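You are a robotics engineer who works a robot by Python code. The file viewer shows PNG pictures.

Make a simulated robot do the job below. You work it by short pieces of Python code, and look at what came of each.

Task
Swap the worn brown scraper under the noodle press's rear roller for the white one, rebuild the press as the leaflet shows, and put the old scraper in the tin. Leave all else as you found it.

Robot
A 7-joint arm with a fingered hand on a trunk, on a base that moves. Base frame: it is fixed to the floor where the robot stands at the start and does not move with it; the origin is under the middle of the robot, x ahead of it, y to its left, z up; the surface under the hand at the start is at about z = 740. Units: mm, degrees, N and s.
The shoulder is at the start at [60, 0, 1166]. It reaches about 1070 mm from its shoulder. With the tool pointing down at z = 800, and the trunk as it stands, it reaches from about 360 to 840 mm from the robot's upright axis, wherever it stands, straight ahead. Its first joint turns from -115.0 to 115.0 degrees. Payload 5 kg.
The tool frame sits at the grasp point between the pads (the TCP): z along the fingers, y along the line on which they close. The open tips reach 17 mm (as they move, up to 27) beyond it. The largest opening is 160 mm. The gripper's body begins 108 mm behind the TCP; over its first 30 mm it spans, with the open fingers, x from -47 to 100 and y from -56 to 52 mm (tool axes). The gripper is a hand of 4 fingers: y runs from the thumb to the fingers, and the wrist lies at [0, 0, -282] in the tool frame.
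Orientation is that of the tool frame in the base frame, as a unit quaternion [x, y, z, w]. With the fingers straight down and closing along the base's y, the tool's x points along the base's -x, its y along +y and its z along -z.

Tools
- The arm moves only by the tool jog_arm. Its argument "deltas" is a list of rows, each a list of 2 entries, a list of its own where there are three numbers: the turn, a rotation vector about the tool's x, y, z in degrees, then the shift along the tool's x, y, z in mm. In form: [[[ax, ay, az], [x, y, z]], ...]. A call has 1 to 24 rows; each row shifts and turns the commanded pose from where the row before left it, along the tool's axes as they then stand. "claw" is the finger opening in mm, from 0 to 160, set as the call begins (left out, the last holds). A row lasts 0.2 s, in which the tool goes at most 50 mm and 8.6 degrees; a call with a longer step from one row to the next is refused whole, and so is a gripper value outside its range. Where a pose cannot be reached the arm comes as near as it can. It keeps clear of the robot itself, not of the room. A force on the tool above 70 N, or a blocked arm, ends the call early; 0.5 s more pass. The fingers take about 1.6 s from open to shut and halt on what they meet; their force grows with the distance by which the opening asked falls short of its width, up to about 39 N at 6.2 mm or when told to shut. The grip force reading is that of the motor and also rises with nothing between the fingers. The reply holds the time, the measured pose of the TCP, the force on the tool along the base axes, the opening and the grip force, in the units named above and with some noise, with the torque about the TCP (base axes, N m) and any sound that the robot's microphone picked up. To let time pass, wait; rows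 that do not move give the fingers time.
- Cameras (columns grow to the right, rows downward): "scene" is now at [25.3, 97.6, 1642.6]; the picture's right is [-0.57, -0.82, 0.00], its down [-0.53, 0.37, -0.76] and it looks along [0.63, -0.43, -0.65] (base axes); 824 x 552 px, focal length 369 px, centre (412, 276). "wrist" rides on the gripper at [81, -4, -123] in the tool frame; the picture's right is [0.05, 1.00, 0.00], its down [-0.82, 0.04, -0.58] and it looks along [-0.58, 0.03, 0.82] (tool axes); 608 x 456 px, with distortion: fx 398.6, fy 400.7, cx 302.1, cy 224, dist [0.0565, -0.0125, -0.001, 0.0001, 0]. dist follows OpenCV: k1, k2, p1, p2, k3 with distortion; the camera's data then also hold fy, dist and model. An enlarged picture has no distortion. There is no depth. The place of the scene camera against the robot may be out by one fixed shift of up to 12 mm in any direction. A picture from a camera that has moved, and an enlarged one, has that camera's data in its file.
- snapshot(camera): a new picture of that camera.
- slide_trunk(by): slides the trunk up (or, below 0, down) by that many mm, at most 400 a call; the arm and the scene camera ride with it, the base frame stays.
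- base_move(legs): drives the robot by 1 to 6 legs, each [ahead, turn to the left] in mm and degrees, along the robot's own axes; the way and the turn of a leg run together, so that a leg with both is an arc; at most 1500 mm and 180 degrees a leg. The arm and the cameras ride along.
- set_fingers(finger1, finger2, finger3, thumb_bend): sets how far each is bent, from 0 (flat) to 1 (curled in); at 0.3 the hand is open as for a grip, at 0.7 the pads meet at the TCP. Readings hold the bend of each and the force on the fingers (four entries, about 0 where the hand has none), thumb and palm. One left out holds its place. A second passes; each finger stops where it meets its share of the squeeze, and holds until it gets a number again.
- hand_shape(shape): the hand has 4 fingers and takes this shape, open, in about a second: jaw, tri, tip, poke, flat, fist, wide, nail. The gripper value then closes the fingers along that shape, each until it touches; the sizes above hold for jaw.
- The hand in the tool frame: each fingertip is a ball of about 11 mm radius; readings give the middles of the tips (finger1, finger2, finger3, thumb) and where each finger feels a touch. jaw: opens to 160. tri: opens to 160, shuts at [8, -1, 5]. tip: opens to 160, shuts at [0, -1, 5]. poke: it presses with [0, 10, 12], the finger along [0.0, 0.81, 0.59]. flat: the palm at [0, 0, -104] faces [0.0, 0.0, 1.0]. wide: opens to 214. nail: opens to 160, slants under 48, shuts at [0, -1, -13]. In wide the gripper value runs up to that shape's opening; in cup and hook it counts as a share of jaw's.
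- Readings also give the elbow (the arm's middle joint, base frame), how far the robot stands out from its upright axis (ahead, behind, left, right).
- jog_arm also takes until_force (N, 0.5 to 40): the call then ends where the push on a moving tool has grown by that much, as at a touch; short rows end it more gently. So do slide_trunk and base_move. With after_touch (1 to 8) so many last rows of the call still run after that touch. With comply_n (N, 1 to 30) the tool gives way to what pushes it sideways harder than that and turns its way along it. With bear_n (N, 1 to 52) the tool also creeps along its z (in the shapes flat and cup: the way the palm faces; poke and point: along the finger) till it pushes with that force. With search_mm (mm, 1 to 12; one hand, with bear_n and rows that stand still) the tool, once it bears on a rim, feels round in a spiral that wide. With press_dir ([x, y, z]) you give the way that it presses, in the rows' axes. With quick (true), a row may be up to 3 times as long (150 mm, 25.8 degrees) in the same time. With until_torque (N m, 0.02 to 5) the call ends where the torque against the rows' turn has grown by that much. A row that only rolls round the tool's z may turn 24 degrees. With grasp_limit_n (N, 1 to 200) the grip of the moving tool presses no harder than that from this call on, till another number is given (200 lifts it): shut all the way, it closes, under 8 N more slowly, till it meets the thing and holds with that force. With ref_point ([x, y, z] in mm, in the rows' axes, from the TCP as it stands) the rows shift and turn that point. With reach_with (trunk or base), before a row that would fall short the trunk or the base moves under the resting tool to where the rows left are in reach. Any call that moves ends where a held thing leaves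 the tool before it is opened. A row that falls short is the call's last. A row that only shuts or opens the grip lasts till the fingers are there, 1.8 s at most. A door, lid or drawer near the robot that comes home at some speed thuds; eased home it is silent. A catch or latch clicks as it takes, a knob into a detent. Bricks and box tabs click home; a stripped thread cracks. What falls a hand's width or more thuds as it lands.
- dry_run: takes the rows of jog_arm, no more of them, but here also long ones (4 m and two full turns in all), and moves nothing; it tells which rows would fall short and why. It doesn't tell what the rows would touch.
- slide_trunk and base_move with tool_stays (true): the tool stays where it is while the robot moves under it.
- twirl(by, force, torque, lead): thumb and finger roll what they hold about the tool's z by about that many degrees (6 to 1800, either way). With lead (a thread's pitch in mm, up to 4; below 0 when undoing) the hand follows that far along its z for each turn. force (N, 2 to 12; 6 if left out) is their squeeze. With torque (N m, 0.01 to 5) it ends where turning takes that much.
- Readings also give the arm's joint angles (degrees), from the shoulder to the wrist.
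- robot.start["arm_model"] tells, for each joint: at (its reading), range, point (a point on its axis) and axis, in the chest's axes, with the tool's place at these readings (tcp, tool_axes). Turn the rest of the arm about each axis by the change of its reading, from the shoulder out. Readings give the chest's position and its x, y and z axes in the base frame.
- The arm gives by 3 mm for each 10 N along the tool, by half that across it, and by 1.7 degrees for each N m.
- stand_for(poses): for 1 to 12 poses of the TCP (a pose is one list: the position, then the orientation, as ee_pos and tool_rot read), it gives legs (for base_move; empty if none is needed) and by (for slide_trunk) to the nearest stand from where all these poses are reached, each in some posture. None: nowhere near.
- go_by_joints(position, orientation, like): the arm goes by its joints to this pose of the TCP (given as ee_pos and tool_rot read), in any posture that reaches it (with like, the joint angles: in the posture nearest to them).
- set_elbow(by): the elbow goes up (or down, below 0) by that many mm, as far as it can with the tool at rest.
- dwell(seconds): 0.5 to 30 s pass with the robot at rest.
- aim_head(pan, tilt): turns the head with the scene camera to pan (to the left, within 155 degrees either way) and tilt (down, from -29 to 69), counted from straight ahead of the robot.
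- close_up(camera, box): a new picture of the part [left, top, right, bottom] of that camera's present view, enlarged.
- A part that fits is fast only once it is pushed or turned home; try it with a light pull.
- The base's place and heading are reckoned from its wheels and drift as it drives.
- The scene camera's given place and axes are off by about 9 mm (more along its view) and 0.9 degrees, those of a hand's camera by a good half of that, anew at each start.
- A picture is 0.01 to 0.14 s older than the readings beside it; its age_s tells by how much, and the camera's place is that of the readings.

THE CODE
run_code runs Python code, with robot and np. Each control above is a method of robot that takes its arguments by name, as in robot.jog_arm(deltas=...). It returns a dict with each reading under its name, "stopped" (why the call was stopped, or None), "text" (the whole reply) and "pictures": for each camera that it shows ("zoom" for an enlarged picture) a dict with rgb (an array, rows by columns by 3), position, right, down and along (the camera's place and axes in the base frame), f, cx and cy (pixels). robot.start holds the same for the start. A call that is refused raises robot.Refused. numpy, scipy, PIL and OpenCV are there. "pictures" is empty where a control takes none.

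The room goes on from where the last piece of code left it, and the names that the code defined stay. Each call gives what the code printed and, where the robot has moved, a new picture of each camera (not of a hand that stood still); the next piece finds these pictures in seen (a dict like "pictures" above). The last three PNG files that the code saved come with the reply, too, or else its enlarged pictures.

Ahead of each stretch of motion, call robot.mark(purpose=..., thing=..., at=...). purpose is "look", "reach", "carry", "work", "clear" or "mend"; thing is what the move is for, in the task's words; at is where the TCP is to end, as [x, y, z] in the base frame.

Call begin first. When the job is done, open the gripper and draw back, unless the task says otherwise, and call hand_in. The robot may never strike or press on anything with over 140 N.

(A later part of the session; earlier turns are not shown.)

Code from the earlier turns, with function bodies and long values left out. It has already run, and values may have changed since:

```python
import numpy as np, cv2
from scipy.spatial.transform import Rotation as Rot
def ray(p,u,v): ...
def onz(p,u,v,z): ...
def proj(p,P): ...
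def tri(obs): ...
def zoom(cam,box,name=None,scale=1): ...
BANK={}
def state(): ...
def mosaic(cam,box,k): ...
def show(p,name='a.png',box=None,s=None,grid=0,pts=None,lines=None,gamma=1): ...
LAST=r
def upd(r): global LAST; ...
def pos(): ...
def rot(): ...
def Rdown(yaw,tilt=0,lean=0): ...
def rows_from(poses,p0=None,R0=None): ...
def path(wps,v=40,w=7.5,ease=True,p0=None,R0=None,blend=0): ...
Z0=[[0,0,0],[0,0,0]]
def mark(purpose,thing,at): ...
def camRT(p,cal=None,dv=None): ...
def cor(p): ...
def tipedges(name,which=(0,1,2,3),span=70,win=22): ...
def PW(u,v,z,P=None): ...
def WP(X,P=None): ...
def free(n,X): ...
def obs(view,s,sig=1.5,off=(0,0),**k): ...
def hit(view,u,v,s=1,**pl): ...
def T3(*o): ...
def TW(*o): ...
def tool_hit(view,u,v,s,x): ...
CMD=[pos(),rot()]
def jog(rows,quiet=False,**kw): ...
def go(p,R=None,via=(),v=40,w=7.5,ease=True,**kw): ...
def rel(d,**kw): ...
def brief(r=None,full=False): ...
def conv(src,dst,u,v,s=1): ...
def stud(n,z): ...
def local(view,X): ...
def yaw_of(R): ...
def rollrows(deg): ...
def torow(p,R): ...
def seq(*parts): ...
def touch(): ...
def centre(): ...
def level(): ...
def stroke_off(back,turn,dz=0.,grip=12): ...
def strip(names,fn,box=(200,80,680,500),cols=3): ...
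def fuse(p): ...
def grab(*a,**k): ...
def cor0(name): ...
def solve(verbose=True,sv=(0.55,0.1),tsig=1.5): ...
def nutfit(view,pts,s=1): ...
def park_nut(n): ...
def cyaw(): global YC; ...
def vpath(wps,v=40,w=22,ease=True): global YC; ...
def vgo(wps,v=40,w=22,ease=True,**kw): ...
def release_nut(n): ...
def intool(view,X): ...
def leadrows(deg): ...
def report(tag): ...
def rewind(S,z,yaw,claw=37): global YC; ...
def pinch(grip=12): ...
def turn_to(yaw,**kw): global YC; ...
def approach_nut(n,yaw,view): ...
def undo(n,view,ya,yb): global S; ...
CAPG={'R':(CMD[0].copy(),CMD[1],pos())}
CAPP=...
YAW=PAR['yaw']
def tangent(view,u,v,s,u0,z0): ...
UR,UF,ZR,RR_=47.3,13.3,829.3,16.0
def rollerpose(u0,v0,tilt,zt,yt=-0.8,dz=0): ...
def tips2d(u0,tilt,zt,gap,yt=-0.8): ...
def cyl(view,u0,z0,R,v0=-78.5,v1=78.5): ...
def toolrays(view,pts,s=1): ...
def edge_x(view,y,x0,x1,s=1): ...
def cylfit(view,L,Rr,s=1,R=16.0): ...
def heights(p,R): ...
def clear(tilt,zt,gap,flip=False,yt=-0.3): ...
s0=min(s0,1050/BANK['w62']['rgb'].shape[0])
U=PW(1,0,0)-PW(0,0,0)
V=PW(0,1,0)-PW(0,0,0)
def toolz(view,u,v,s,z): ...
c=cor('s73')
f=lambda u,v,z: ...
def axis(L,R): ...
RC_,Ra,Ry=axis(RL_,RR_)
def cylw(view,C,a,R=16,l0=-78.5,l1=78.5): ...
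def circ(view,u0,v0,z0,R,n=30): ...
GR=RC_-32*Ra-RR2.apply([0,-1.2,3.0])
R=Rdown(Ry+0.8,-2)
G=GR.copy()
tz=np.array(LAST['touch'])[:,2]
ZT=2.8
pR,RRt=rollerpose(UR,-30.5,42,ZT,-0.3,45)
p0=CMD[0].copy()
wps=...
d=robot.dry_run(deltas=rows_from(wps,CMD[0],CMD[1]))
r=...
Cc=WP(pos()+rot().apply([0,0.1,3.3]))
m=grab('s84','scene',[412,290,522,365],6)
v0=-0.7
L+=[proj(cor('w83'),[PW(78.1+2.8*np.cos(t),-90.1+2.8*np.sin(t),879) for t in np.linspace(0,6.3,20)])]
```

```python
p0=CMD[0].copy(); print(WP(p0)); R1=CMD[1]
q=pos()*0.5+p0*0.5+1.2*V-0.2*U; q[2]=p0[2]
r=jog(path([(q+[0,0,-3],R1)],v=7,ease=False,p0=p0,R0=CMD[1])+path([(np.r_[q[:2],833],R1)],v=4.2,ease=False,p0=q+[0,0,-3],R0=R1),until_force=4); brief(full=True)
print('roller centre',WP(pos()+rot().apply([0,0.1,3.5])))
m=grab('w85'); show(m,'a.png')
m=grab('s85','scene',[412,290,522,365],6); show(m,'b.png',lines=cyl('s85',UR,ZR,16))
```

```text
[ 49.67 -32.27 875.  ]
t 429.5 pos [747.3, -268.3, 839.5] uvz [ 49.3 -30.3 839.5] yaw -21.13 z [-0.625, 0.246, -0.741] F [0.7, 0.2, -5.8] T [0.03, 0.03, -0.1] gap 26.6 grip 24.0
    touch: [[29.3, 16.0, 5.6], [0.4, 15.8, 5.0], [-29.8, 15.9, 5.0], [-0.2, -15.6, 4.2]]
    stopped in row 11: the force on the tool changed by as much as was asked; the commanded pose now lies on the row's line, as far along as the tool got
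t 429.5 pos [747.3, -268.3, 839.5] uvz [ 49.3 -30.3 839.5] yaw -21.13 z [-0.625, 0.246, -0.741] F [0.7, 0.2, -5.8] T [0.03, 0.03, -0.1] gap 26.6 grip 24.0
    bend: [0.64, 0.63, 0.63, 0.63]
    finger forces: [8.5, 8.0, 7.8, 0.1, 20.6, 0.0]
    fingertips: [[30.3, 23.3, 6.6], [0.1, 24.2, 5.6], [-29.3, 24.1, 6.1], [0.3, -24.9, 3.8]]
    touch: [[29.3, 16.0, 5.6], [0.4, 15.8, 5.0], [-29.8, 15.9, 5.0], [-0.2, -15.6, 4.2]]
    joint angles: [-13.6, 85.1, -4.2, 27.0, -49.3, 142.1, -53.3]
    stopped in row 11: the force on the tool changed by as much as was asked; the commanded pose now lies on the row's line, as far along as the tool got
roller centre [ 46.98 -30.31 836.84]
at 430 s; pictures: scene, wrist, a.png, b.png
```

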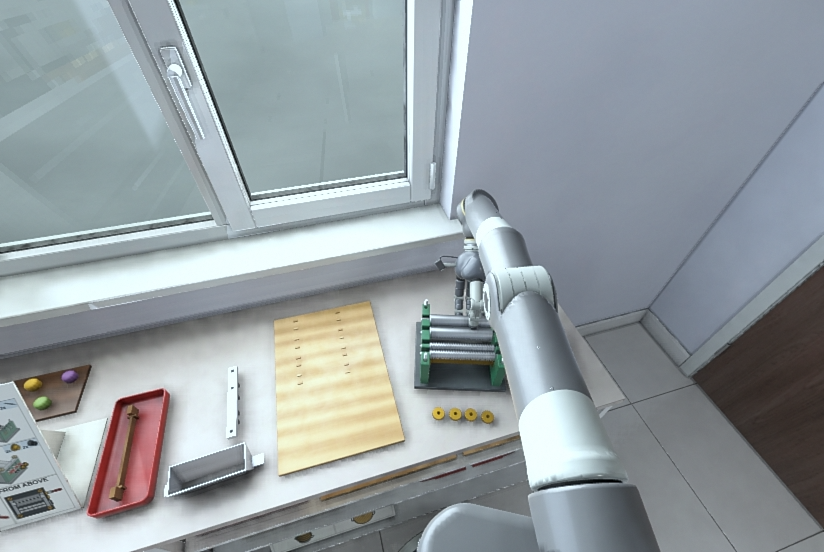

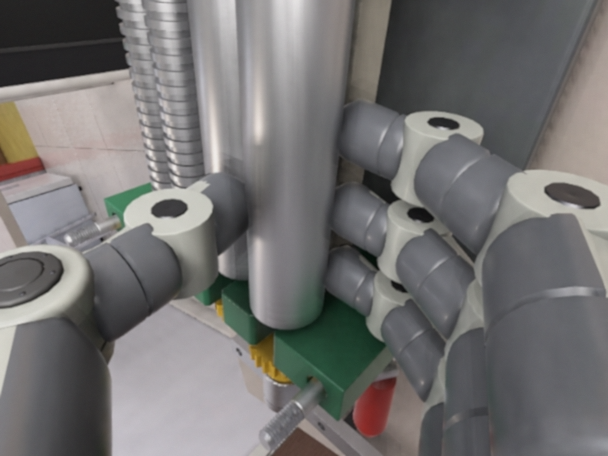

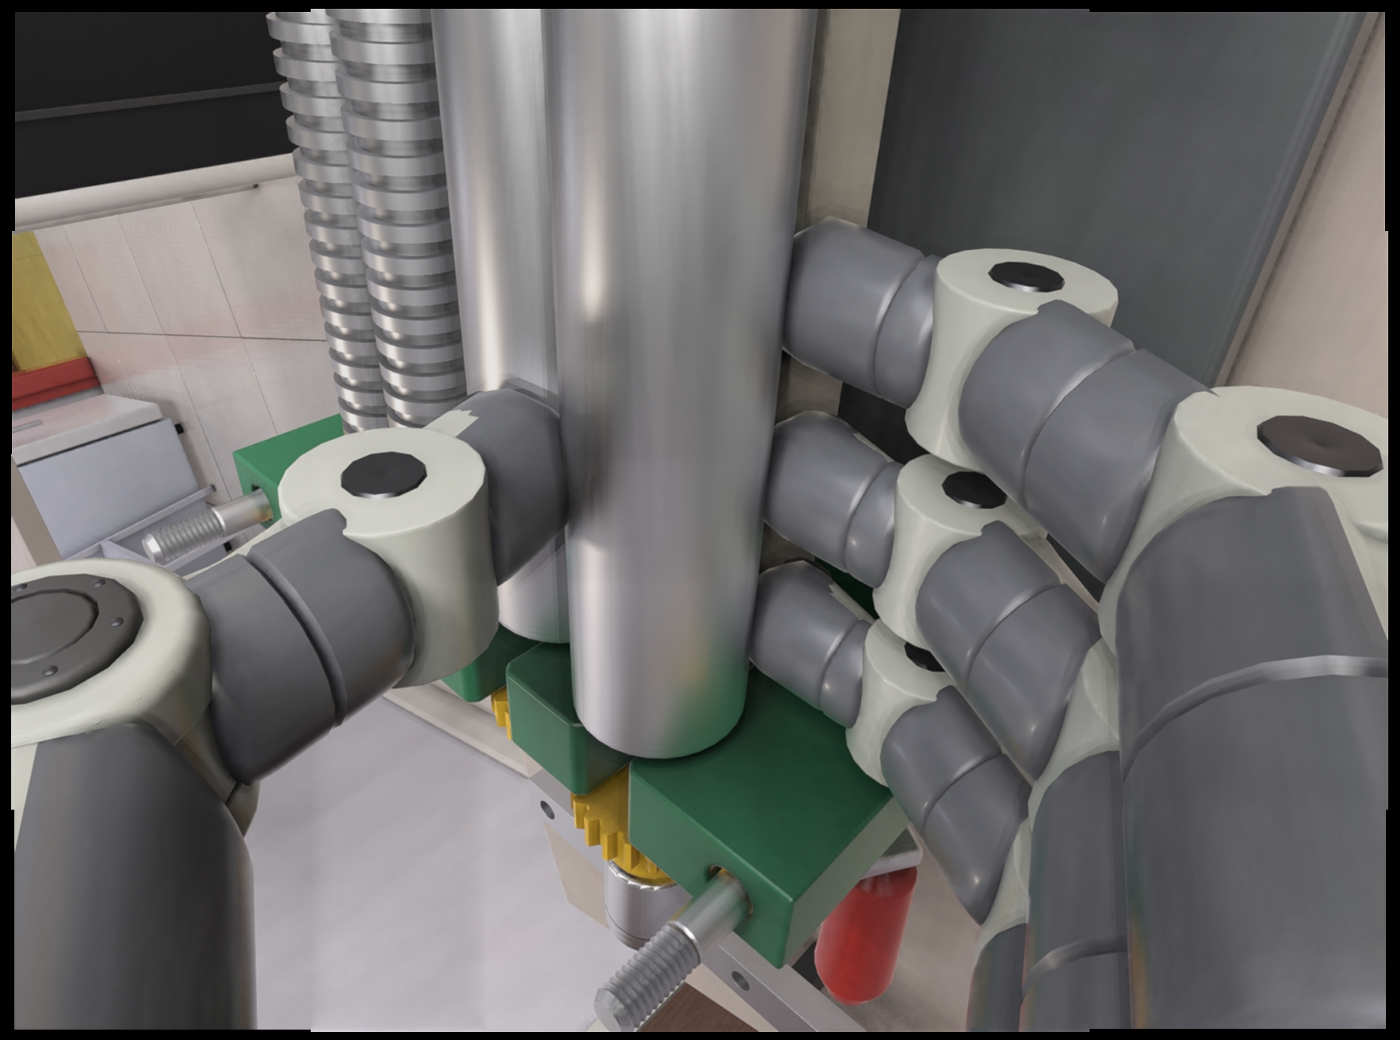

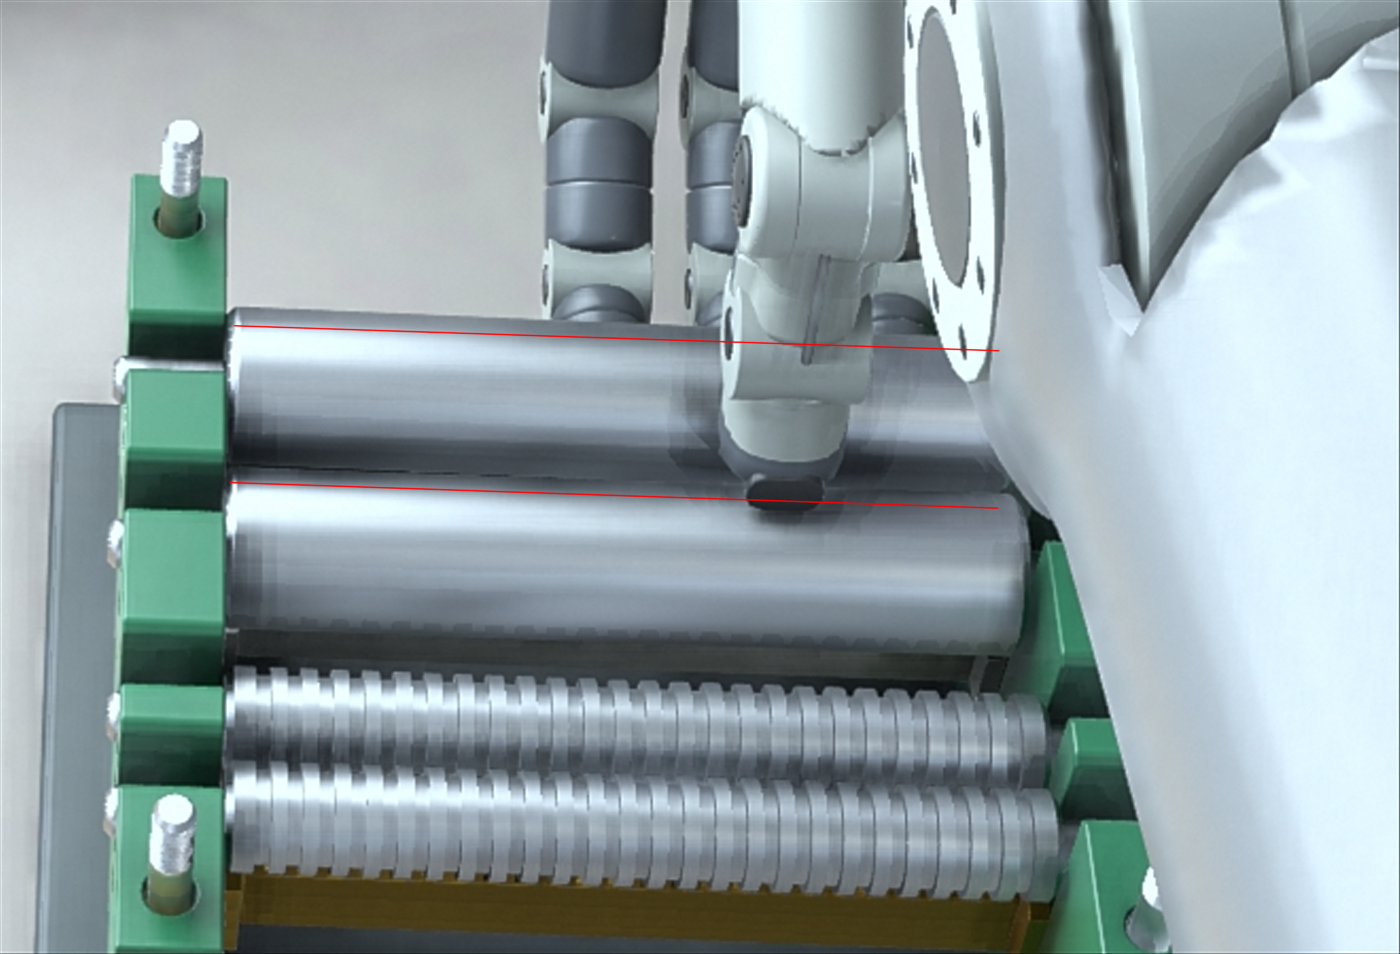

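```python
mark('clear','rear roller',CMD[0]+CMD[1].apply([0,0,-55]))
r=jog([Z0],claw=34); print(r['finger forces'])
r=jog([Z0,Z0],claw=46); print(r['finger forces'])
r=jog([[[0,0,0],[0,1,-6]],[[-1,0,0],[0,0.5,-16]],[[-4,0,0],[0,0,-30]]],claw=50); print(r['finger forces'])
m=grab('w86'); show(m,'a.png',lines=cyl('w86',UR,ZR,16))
m=grab('s86','scene',[412,290,522,365],6); show(m,'b.png',lines=cyl('s86',UR,ZR,16))
```

```text
t 430.8 pos [747.0, -268.3, 838.8] uvz [ 49.  -30.4 838.8] yaw -20.85 z [-0.625, 0.243, -0.742] F [-0.3, 0.2, -1.9] T [0.01, 0.05, 0.02] gap 33.6 grip 0.1
    mean force: [1.32, -0.56, -3.35]
    touch: [[30.0, 17.9, 6.3], [0.7, 18.7, 5.5], [-30.9, 19.2, 5.0], -]
[0.7, 1.0, 1.1, 0.1, 0.0, 0.0]
t 431.8 pos [745.4, -267.8, 840.8] uvz [ 47.3 -30.5 840.8] yaw -21.03 z [-0.622, 0.244, -0.744] F [0.9, 0.3, 0.6] T [-0.03, 0.02, 0.01] gap 46.9 grip 0.2
    mean force: [0.36, -0.27, -0.62]
[0.0, 0.1, 0.0, 0.0, 0.0, 0.1]
t 432.9 pos [775.8, -277.5, 870.0] uvz [ 79.2 -28.7 870. ] yaw -20.82 z [-0.572, 0.224, -0.789] F [0.0, 0.2, -0.4] T [0.02, -0.02, 0.0] gap 49.9 grip 0.1
    out of reach, approached as far as the arm can: row 3 (row 3: the arm is stretched; short by 11.0 mm and 1.0 degrees)
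[0.1, 0.1, 0.1, 0.1, 0.0, 0.0]
at 433 s; pictures: scene, wrist, a.png, b.png
```

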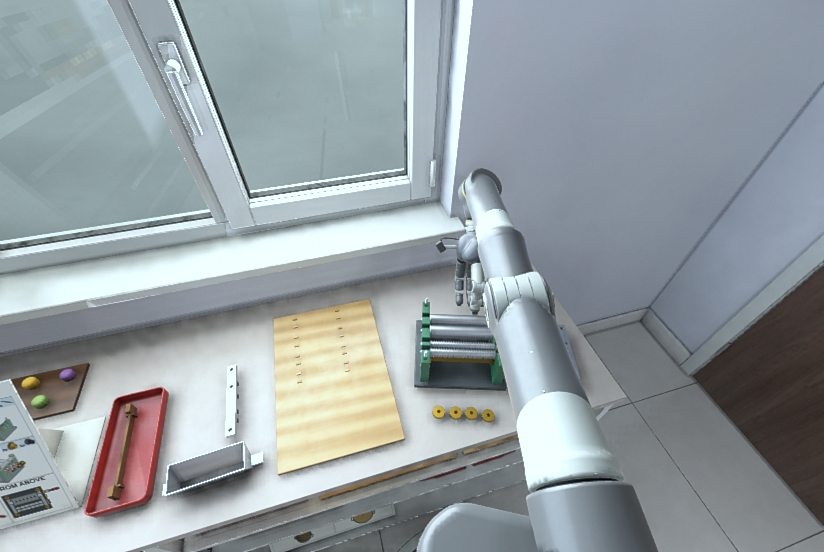

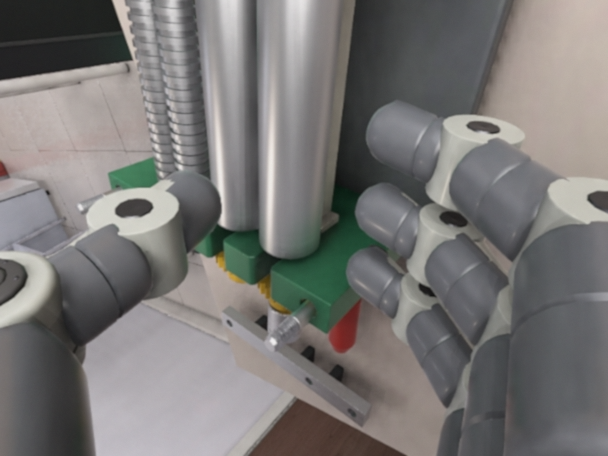

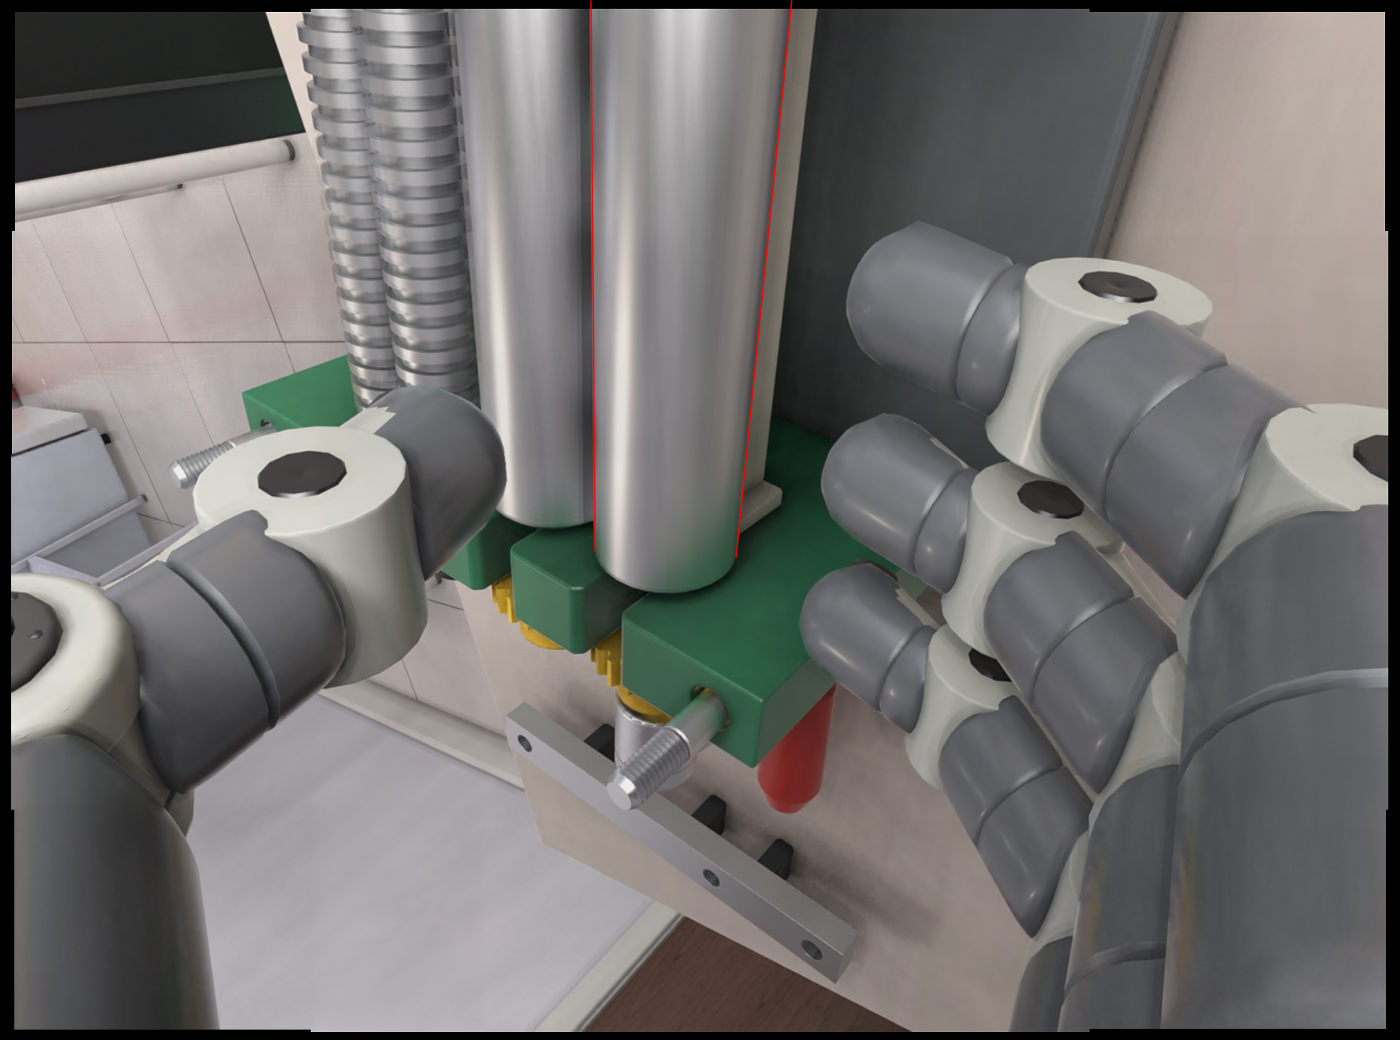

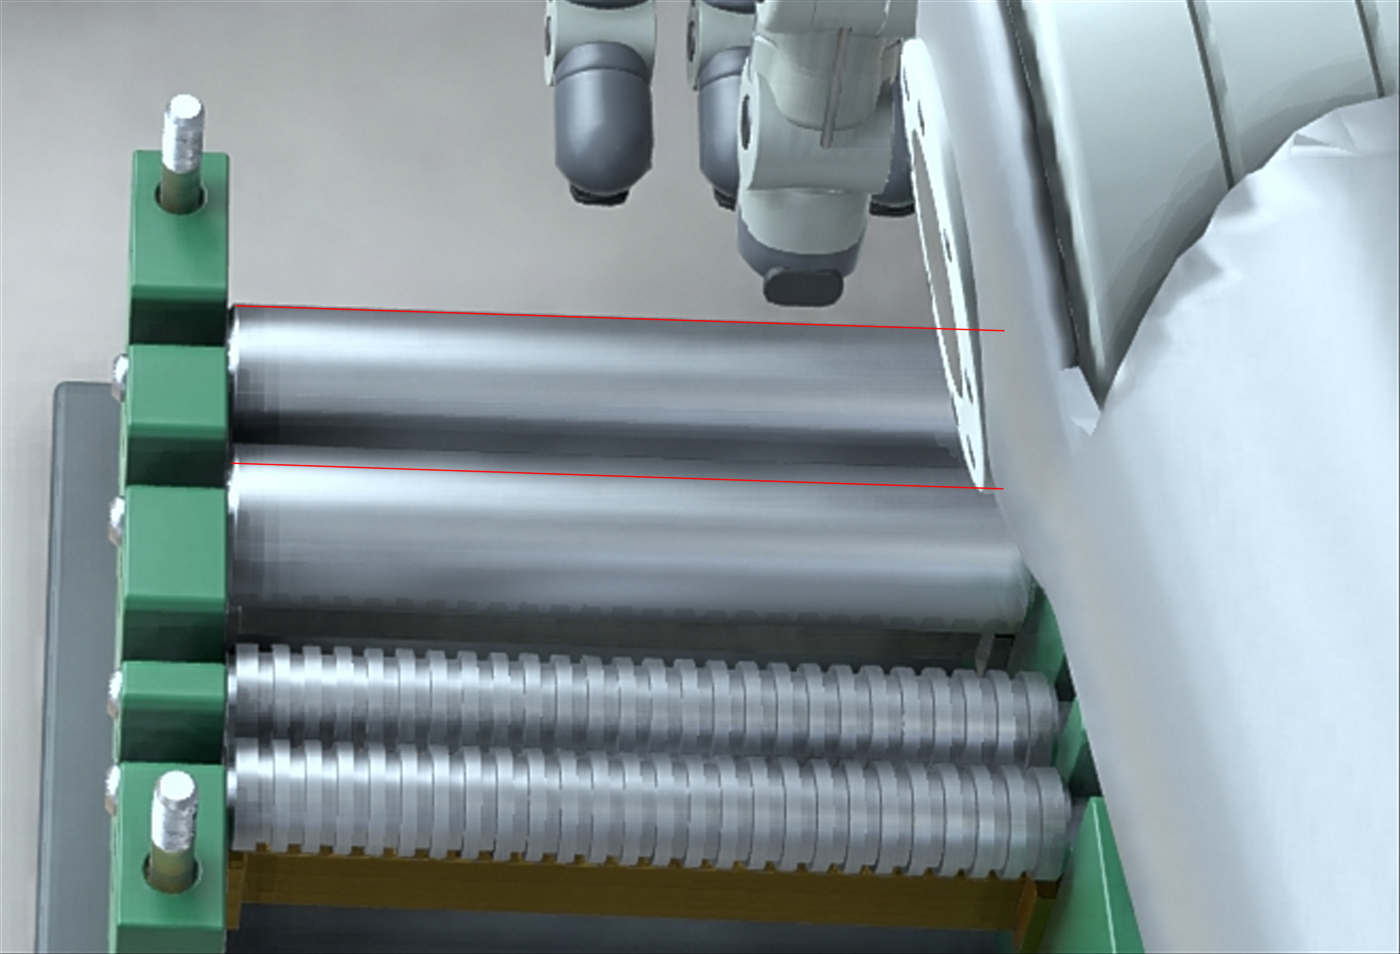

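```python
print(CAPG,CAPP)
def capholes(n):
    sg=-1 if n=='R' else 1
    pg,Rg=CAPG[n]; pp,Rp=CAPP[n]
    return [pp+Rp.apply(Rg.inv().apply(PW(u,sg*90.1,863)-pg)) for u in (-78.1,30.1,78.1)]
H=capholes('R'); print(np.round(H,1))
c=cor('w86'); print([onz(c,u/s0,v/s0,H[0][2]).round(1) for u,v in [(524,742),(710,878),(811,949)]])
c=cor('w79'); print([onz(c,u/s0,v/s0,H[0][2]).round(1) for u,v in [(575,831),(801,932),(916,984)]])
c=cor('w70'); print([onz(c,u/s0,v/s0,H[0][2]).round(1) for u,v in [(352,892),(609,901),(721,905)]])
print(sorted(BANK.keys()))
for i,k in enumerate(['w34','w36','w38']):
    show(BANK[k],'abc'[i]+'.png',s=0.55); print(k,WP(BANK[k]['ee']).round(1),yaw_of(Rot.from_quat(BANK[k]['q'])))
```

```text
{'R': (array([ 676.24, -304.3 ,  864.8 ]), Rotation.from_matrix(array([[-0.93,  0.36, -0.  ],
                            [ 0.36,  0.93, -0.  ],
                            [-0.  , -0.  , -1.  ]])), array([ 675.9, -304.1,  864.7])), 'L': (array([ 741.01, -135.88,  864.88]), Rotation.from_matrix(array([[-0.93,  0.36, -0.  ],
                            [ 0.36,  0.93,  0.  ],
                            [ 0.  , -0.  , -1.  ]])), array([ 741.1, -135.7,  864.8]))} {'R': (array([ 607. , -488. ,  770.3]), Rotation.from_matrix(array([[-0.93,  0.36,  0.  ],
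                            [ 0.36,  0.93, -0.  ],
                            [-0.  , -0.  , -1.  ]]))), 'L': (array([761. , 346.2, 770.2]), Rotation.from_matrix(array([[-1.  ,  0.04,  0.  ],
                            [ 0.04,  1.  ,  0.  ],
                            [-0.  ,  0.  , -1.  ]])))}
Traceback (most recent call last):
  File "code107", line 7, in <module>
    H=capholes('R'); print(np.round(H,1))
  File "code107", line 5, in capholes
    pg,Rg=CAPG[n]; pp,Rp=CAPP[n]
    ^^^^^
ValueError: too many values to unpack (expected 2)
at 433 s; pictures: none, as the robot has not moved
```

```python
def capholes(n):
    sg=-1 if n=='R' else 1
    pg,Rg=CAPG[n][:2]; pp,Rp=CAPP[n][:2]
    return [pp+Rp.apply(Rg.inv().apply(PW(u,sg*90.1,863)-pg)) for u in (-78.1,30.1,78.1)]
H=capholes('R'); print(np.round(H,1))
c=cor('w86'); print([onz(c,u/s0,v/s0,H[0][2]).round(1) for u,v in [(524,742),(710,878),(811,949)]])
c=cor('w79'); print([onz(c,u/s0,v/s0,H[0][2]).round(1) for u,v in [(575,831),(801,932),(916,984)]])
c=cor('w70'); print([onz(c,u/s0,v/s0,H[0][2]).round(1) for u,v in [(352,892),(609,901),(721,905)]])
print([ (k,WP(BANK[k]['ee']).round(1).tolist()) for k in BANK if k[0]=='w' and k[1:3].isdigit() and 32<int(k[1:3])<42])
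for i,k in enumerate(['w33','w34','w36']):
    show(BANK[k],'abc'[i]+'.png',s=0.55); print(k,WP(BANK[k]['ee']).round(1),yaw_of(Rot.from_quat(BANK[k]['q'])))
```

```text
[[ 537.8 -462.3  768.3]
 [ 638.8 -501.   768.6]
 [ 683.6 -518.1  768.7]]
[array([ 536.3, -463.6,  768.3]), array([ 637.2, -502.8,  768.3]), array([ 682.9, -518.8,  768.3])]
[array([ 536.4, -462.7,  768.3]), array([ 637.6, -500.2,  768.3]), array([ 682.7, -517.4,  768.3])]
[array([ 538.1, -461.8,  768.3]), array([ 639.3, -499.6,  768.3]), array([ 683.8, -516.3,  768.3])]
[('w33', [-4.7, -89.3, 865.5]), ('w34', [-5.0, -89.9, 902.7]), ('w35', [-3.5, -285.6, 770.5]), ('w36', [-3.6, -285.5, 770.6]), ('w37', [-5.5, 90.8, 886.4]), ('w38', [-4.0, 90.2, 865.2]), ('w39', [-4.0, 89.8, 901.5]), ('w40', [-158.7, 547.1, 770.0]), ('w41', [56.0, -33.3, 892.9])]
w33 [ -4.7 -89.3 865.5] 69.04952391421017
w34 [ -5.  -89.9 902.7] 69.05998949358907
w36 [  -3.6 -285.5  770.6] 69.16548413047504
at 433 s; pictures: a.png, b.png, c.png
```

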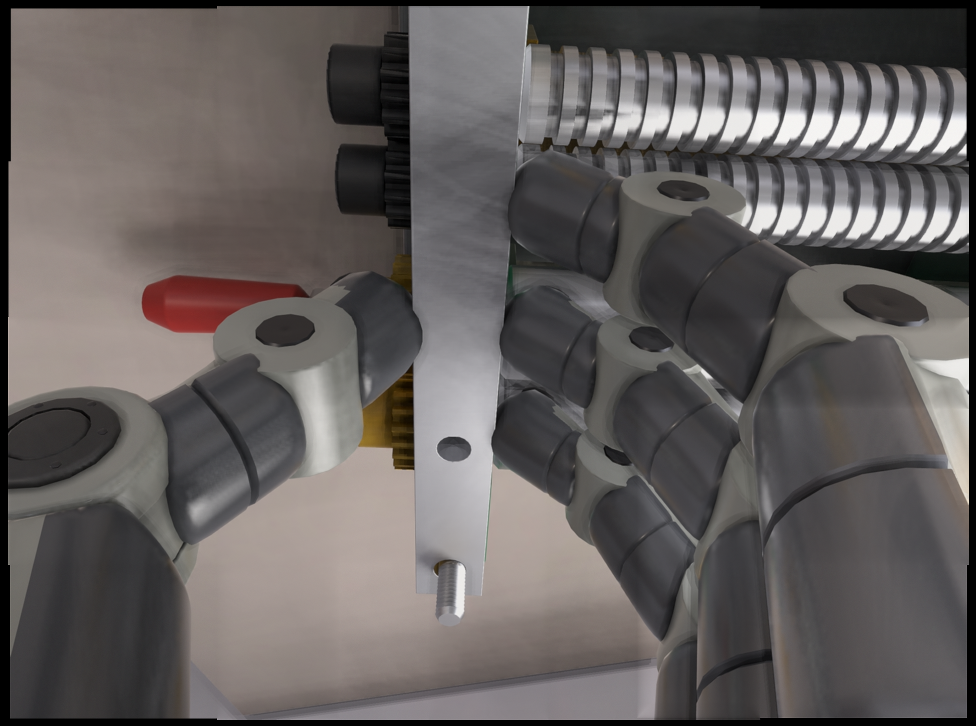

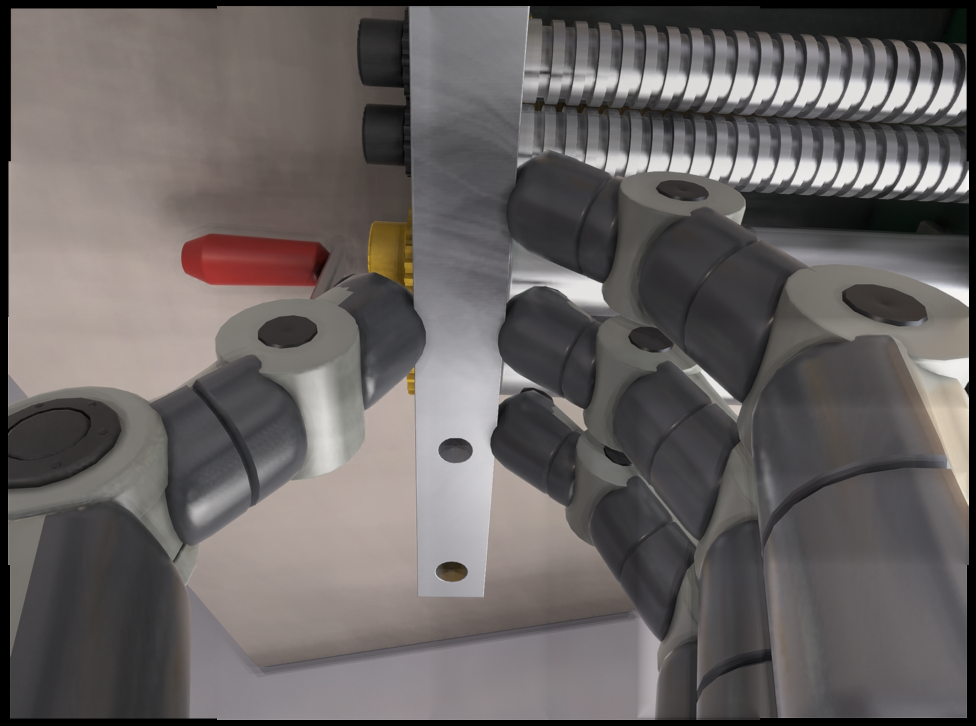

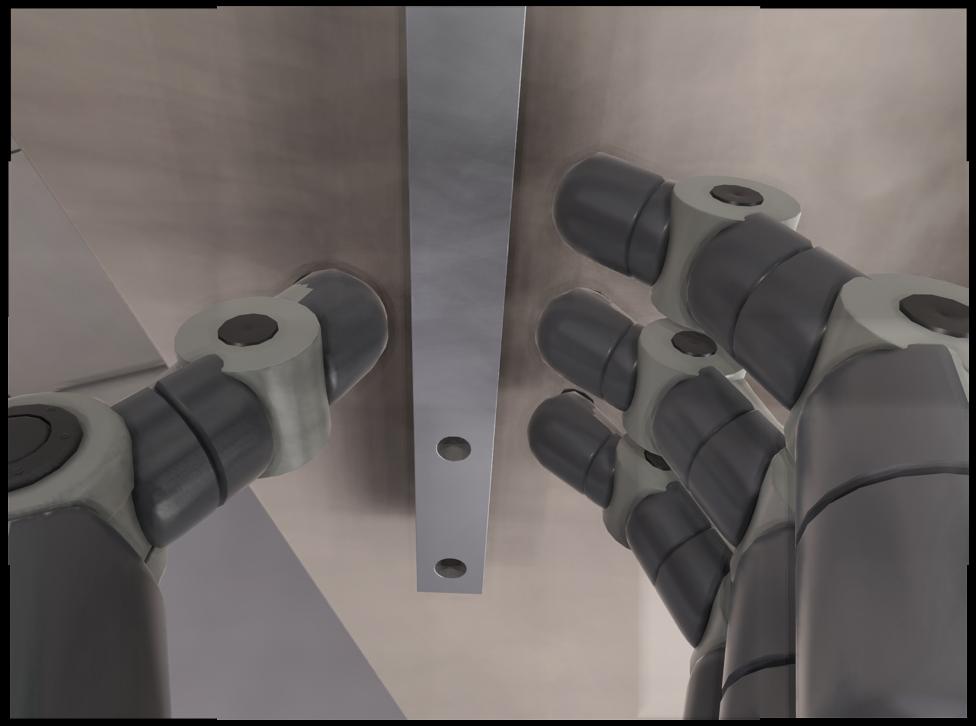

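```python
pp,Rp=CAPP['R'][:2]
mark('reach','right cap bar',pp)
wps=[(PW(62,-36,915),Rdown(YAW+4,24)),(PW(30,-120,940),Rdown(12,8)),(PW(2,-250,905),Rdown(52,0)),(pp+[0,0,60]+2*V,Rdown(YAW+88)),(pp+[0,0,22],Rp)]
d=robot.dry_run(deltas=rows_from(wps,CMD[0],CMD[1])); print(d['text'][:200])
if d['text'].startswith('every'):
    r=jog(path(wps,v=42,w=8.2,p0=CMD[0],R0=CMD[1]),claw=34); brief(full=True)
    m=grab('w87'); show(m,'a.png',pts=proj(cor('w87'),capholes('R')))
    m=grab('s87','scene',[400,280,560,400],6); show(m,'b.png')
```

```text
every row is in reach
fingertips at the last pose, as now bent (base frame): [[589.0, -444.0, 785.0], [617.0, -454.0, 785.0], [645.0, -465.0, 785.0], [591.0, -522.0, 787.0]]
t 437.3 pos [603.1, -486.7, 791.3] uvz [  -7.4 -285.8  791.3] yaw 69.02 z [-0.004, 0.003, -1.0] F [-0.1, 0.3, 0.5] T [0.0, 0.02, -0.01] gap 34.3 grip 0.0
t 437.3 pos [603.1, -486.7, 791.3] uvz [  -7.4 -285.8  791.3] yaw 69.02 z [-0.004, 0.003, -1.0] F [-0.1, 0.3, 0.5] T [0.0, 0.02, -0.01] gap 34.3 grip 0.0
    bend: [0.62, 0.62, 0.62, 0.62]
    finger forces: [0.0, 0.1, 0.0, 0.1, 0.0, 0.1]
    fingertips: [[30.3, 27.6, 6.1], [0.5, 27.1, 5.5], [-29.3, 26.7, 5.8], [-0.2, -29.0, 4.2]]
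    joint angles: [21.9, 50.5, 12.3, 97.6, -27.5, 39.6, -109.0]
at 437 s; pictures: scene, wrist, a.png, b.png
```

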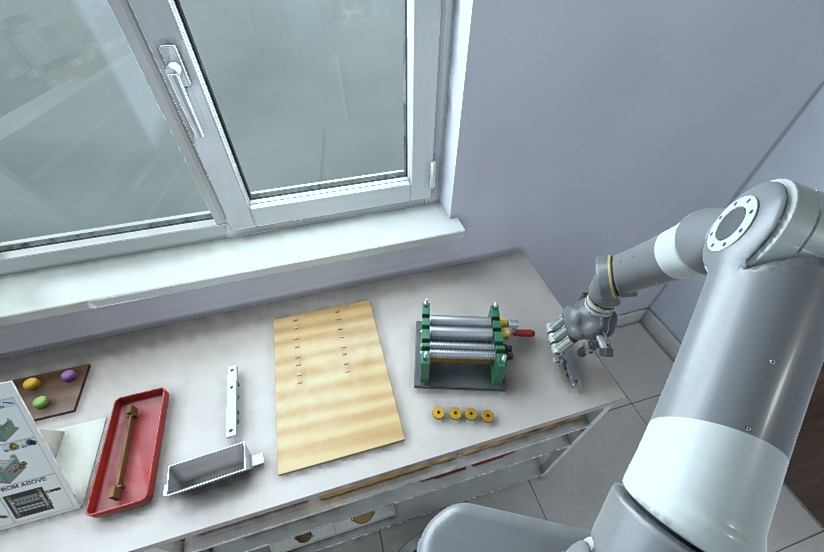

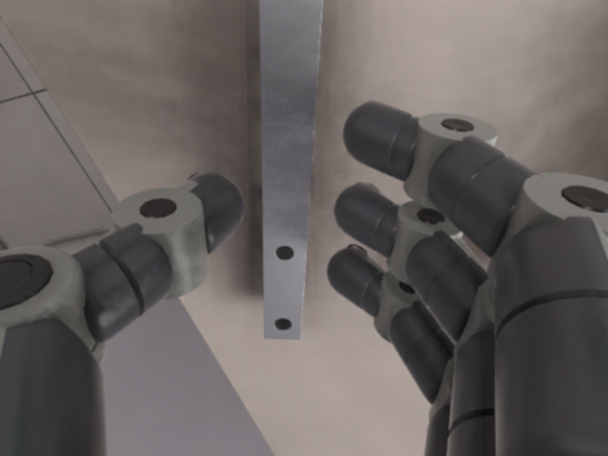

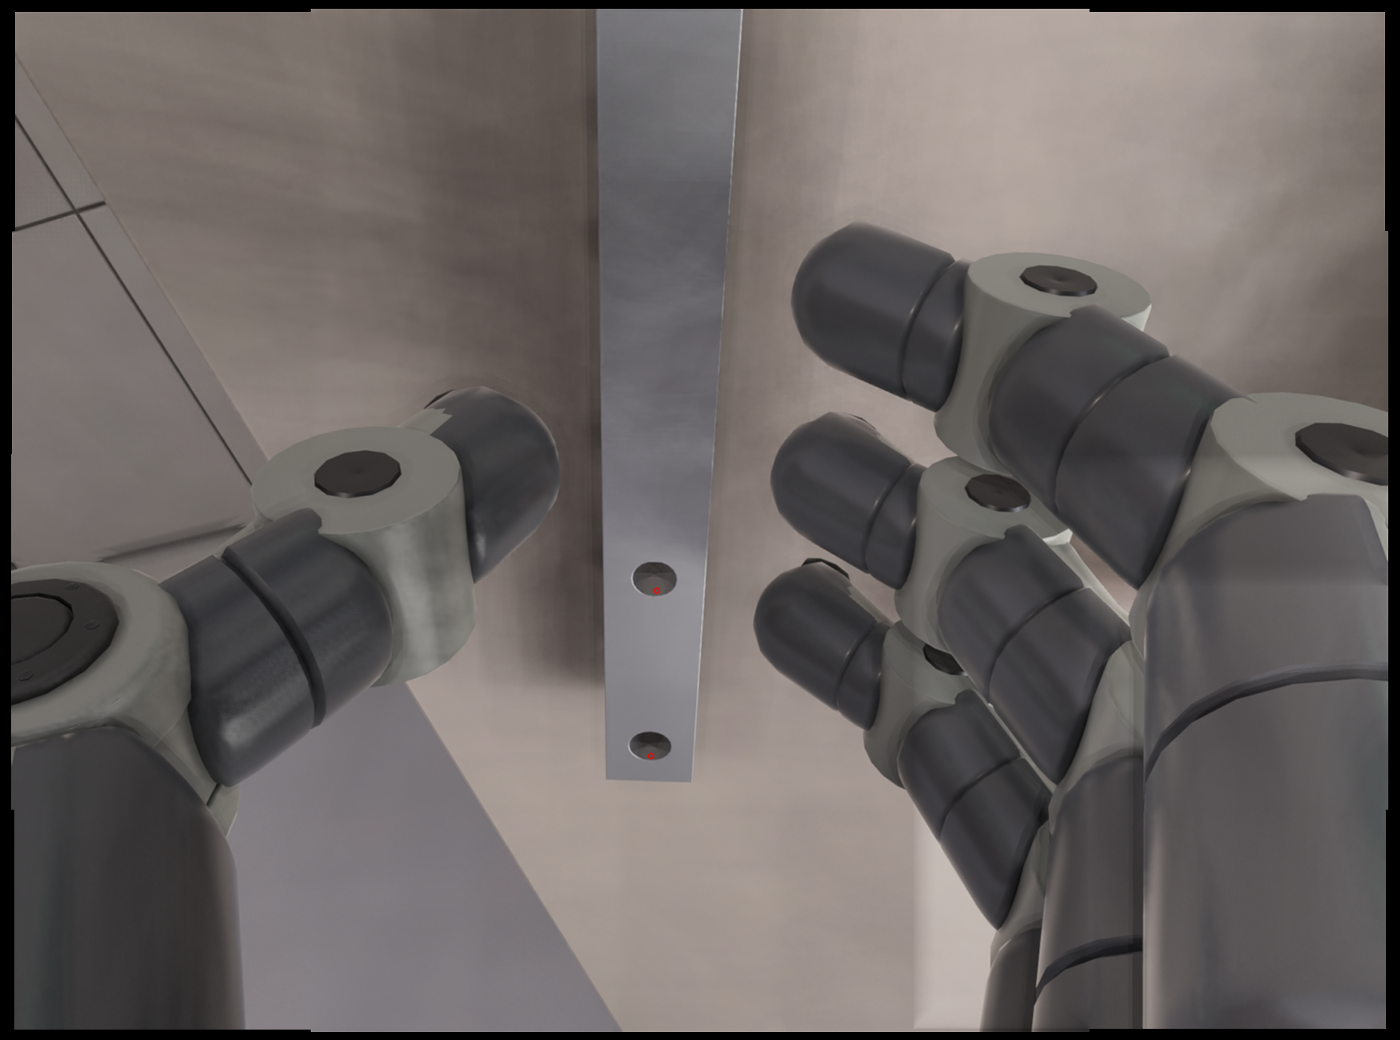

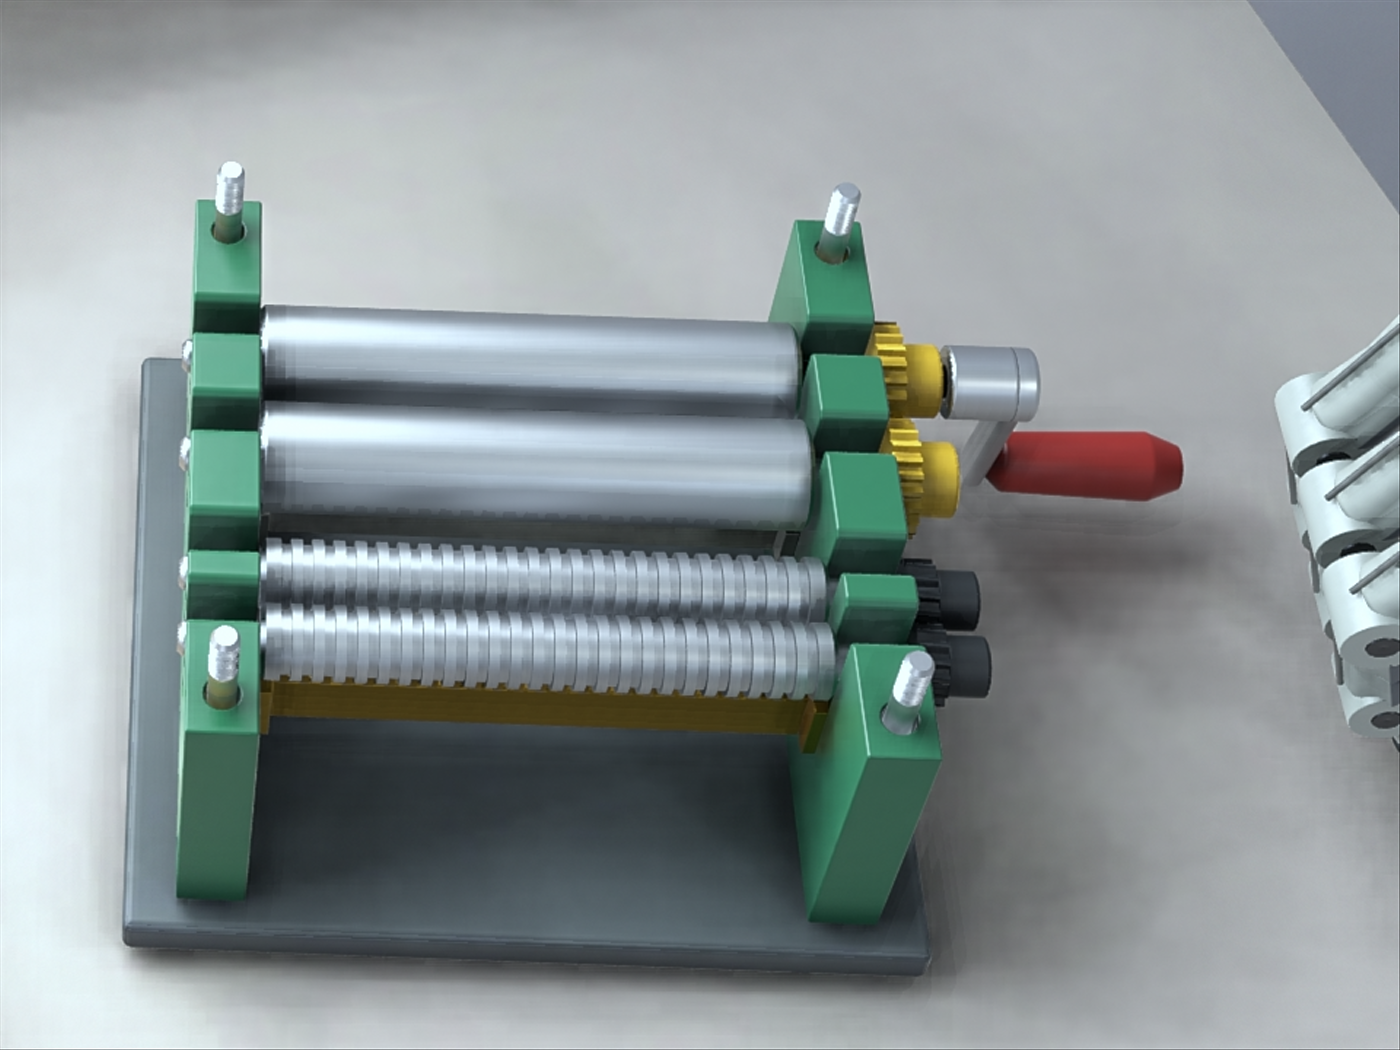

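```python
def holefit(view,pts,s,d=48.0):
    """two holes d apart on a level top: depth from their spacing"""
    best=None
    for z in np.arange(-5,60,0.1):
        a,b=[toolz(view,u,v,s,z) for u,v in pts]
        e=abs(np.linalg.norm(a-b)-d)
        if best is None or e<best[0]: best=(e,a,b)
    return best[1].round(1),best[2].round(1)
print(holefit('w87',[(654.5,579.5),(650,746)],s0), WP(BANK['w87']['ee']))
print([toolz('w87',u,v,s0,23.2).round(1) for u,v in [(654.5,579.5),(650,746),(597,20),(743,20)]])
print('w34',holefit('w34',[(455.5,450),(451.5,571.5)],0.55),[toolz('w34',u,v,0.55,2).round(1) for u,v in [(455.5,450),(451.5,571.5),(411,10),(530,10)]])
print('w36',[toolz('w36',u,v,0.55,2).round(1) for u,v in [(453.5,448.5),(450.5,568),(406,10),(526,10)]])
print(WP(CMD[0]),WP(pos()))
ks=[k for k in BANK if k[0]=='s']; print(ks)
```

```text
(array([-35.4,  -1.2,  22.5]), array([-83.4,  -0.8,  22.5])) [  -6.75 -285.6   791.17]
[array([-36. ,  -1.2,  23.2]), array([-84.2,  -0.9,  23.2]), array([ 61.4, -11.7,  23.2]), array([62.5,  8.1, 23.2])]
w34 (array([-32.2,  -0.7,   0.7]), array([-80.2,  -0.5,   0.7])) [array([-33.4,  -0.7,   2. ]), array([-81.9,  -0.6,   2. ]), array([ 64.9, -10.7,   2. ]), array([65.9,  9. ,  2. ])]
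w36 [array([-33. ,  -1.2,   2. ]), array([-80.3,  -0.9,   2. ]), array([ 64.8, -11.5,   2. ]), array([65.9,  8.3,  2. ])]
[  -6.55 -285.8   791.5 ] [  -7.37 -285.84  791.3 ]
['s2', 's2full', 's2b', 's3', 's4', 's6', 's8', 's9h', 's12', 's34', 's40', 's41', 's44', 's47', 's48', 's51', 'sill', 's52', 's54', 's61', 's61b', 's62', 's65', 's66', 's67', 's68', 's68b', 's70', 's71', 's72', 's73', 's73b', 's77', 's78', 's79', 's83', 's84', 's85', 's86', 's87']
at 437 s; pictures: none, as the robot has not moved
```

```python
q=CMD[0]+2.7*U-0.6*V; q[2]=769.9
r=go(q,Rp,v=9,ease=False,quiet=True)
r=jog([Z0]*3,claw=0,grasp_limit_n=16); brief(full=True)
m=grab('w88'); show(m,'a.png')
if 15<LAST['finger_gap']<19.5 and len(LAST['touch'])==4:
    pg,Rg=CAPG['R'][:2]
    mark('carry','right cap bar',pg)
    p0=CMD[0].copy()
    rows=path([(p0+[0,0,8],None)],v=8,ease=False,p0=p0,R0=CMD[1])+path([(p0+[0,0,70]+4*V,Rg),(PW(-4.6,-240,905),Rg),(PW(-4.6,-140,922),Rg),(PW(-4.8,-93,915),Rg),(PW(-4.8,-89.7,899.5),Rg)],v=32,p0=p0+[0,0,8],R0=CMD[1])
    r=jog(rows); brief(full=True)
    m=grab('w89'); show(m,'b.png')
    m=grab('s89','scene',[455,280,545,380],6); s6=show(m,'c.png',grid=50); print(s6)
```

```text
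t 440.2 pos [606.2, -488.2, 770.9] uvz [  -3.9 -286.1  770.9] yaw 68.91 z [-0.006, 0.003, -1.0] F [0.8, -1.0, 0.2] T [-0.01, 0.02, -0.01] gap 17.2 grip 15.6
    mean force: [0.01, 0.06, 0.16]
    touch: [[30.1, 8.6, 5.2], [-0.3, 9.8, 6.1], [-29.5, 10.0, 6.4], [0.1, -9.8, 4.2]]
t 440.2 pos [606.2, -488.2, 770.9] uvz [  -3.9 -286.1  770.9] yaw 68.91 z [-0.006, 0.003, -1.0] F [0.8, -1.0, 0.2] T [-0.01, 0.02, -0.01] gap 17.2 grip 15.6
    mean force: [0.01, 0.06, 0.16]
    bend: [0.67, 0.66, 0.66, 0.65]
    finger forces: [4.0, 5.0, 4.2, 0.0, 13.1, 0.0]
    fingertips: [[29.1, 17.2, 6.1], [-0.1, 17.6, 5.4], [-30.1, 18.0, 5.9], [0.2, -19.7, 3.2]]
    touch: [[30.1, 8.6, 5.2], [-0.3, 9.8, 6.1], [-29.5, 10.0, 6.4], [0.1, -9.8, 4.2]]
    joint angles: [21.4, 53.1, 11.8, 96.3, -27.7, 38.0, -108.1]
t 443.2 pos [676.2, -303.6, 899.3] uvz [ -4.5 -88.7 899.3] yaw 69.49 z [-0.006, 0.001, -1.0] F [-0.7, -0.1, -2.1] T [-0.01, -0.01, 0.02] gap 17.2 grip 15.2
    touch: [[30.4, 8.9, 5.9], [0.1, 8.3, 5.4], [-30.3, 10.7, 6.6], [-0.3, -11.3, 4.6]]
t 443.2 pos [676.2, -303.6, 899.3] uvz [ -4.5 -88.7 899.3] yaw 69.49 z [-0.006, 0.001, -1.0] F [-0.7, -0.1, -2.1] T [-0.01, -0.01, 0.02] gap 17.2 grip 15.2
    bend: [0.67, 0.66, 0.66, 0.65]
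    finger forces: [4.1, 5.2, 4.2, 0.0, 13.2, 0.1]
    fingertips: [[29.1, 17.2, 6.1], [-0.1, 17.6, 5.4], [-30.1, 18.0, 5.9], [0.2, -19.7, 3.2]]
    touch: [[30.4, 8.9, 5.9], [0.1, 8.3, 5.4], [-30.3, 10.7, 6.6], [-0.3, -11.3, 4.6]]
    joint angles: [5.0, 35.2, 15.8, 107.1, -26.4, 46.5, -92.8]
1.75
at 443 s; pictures: scene, wrist, a.png, b.png, c.png
```

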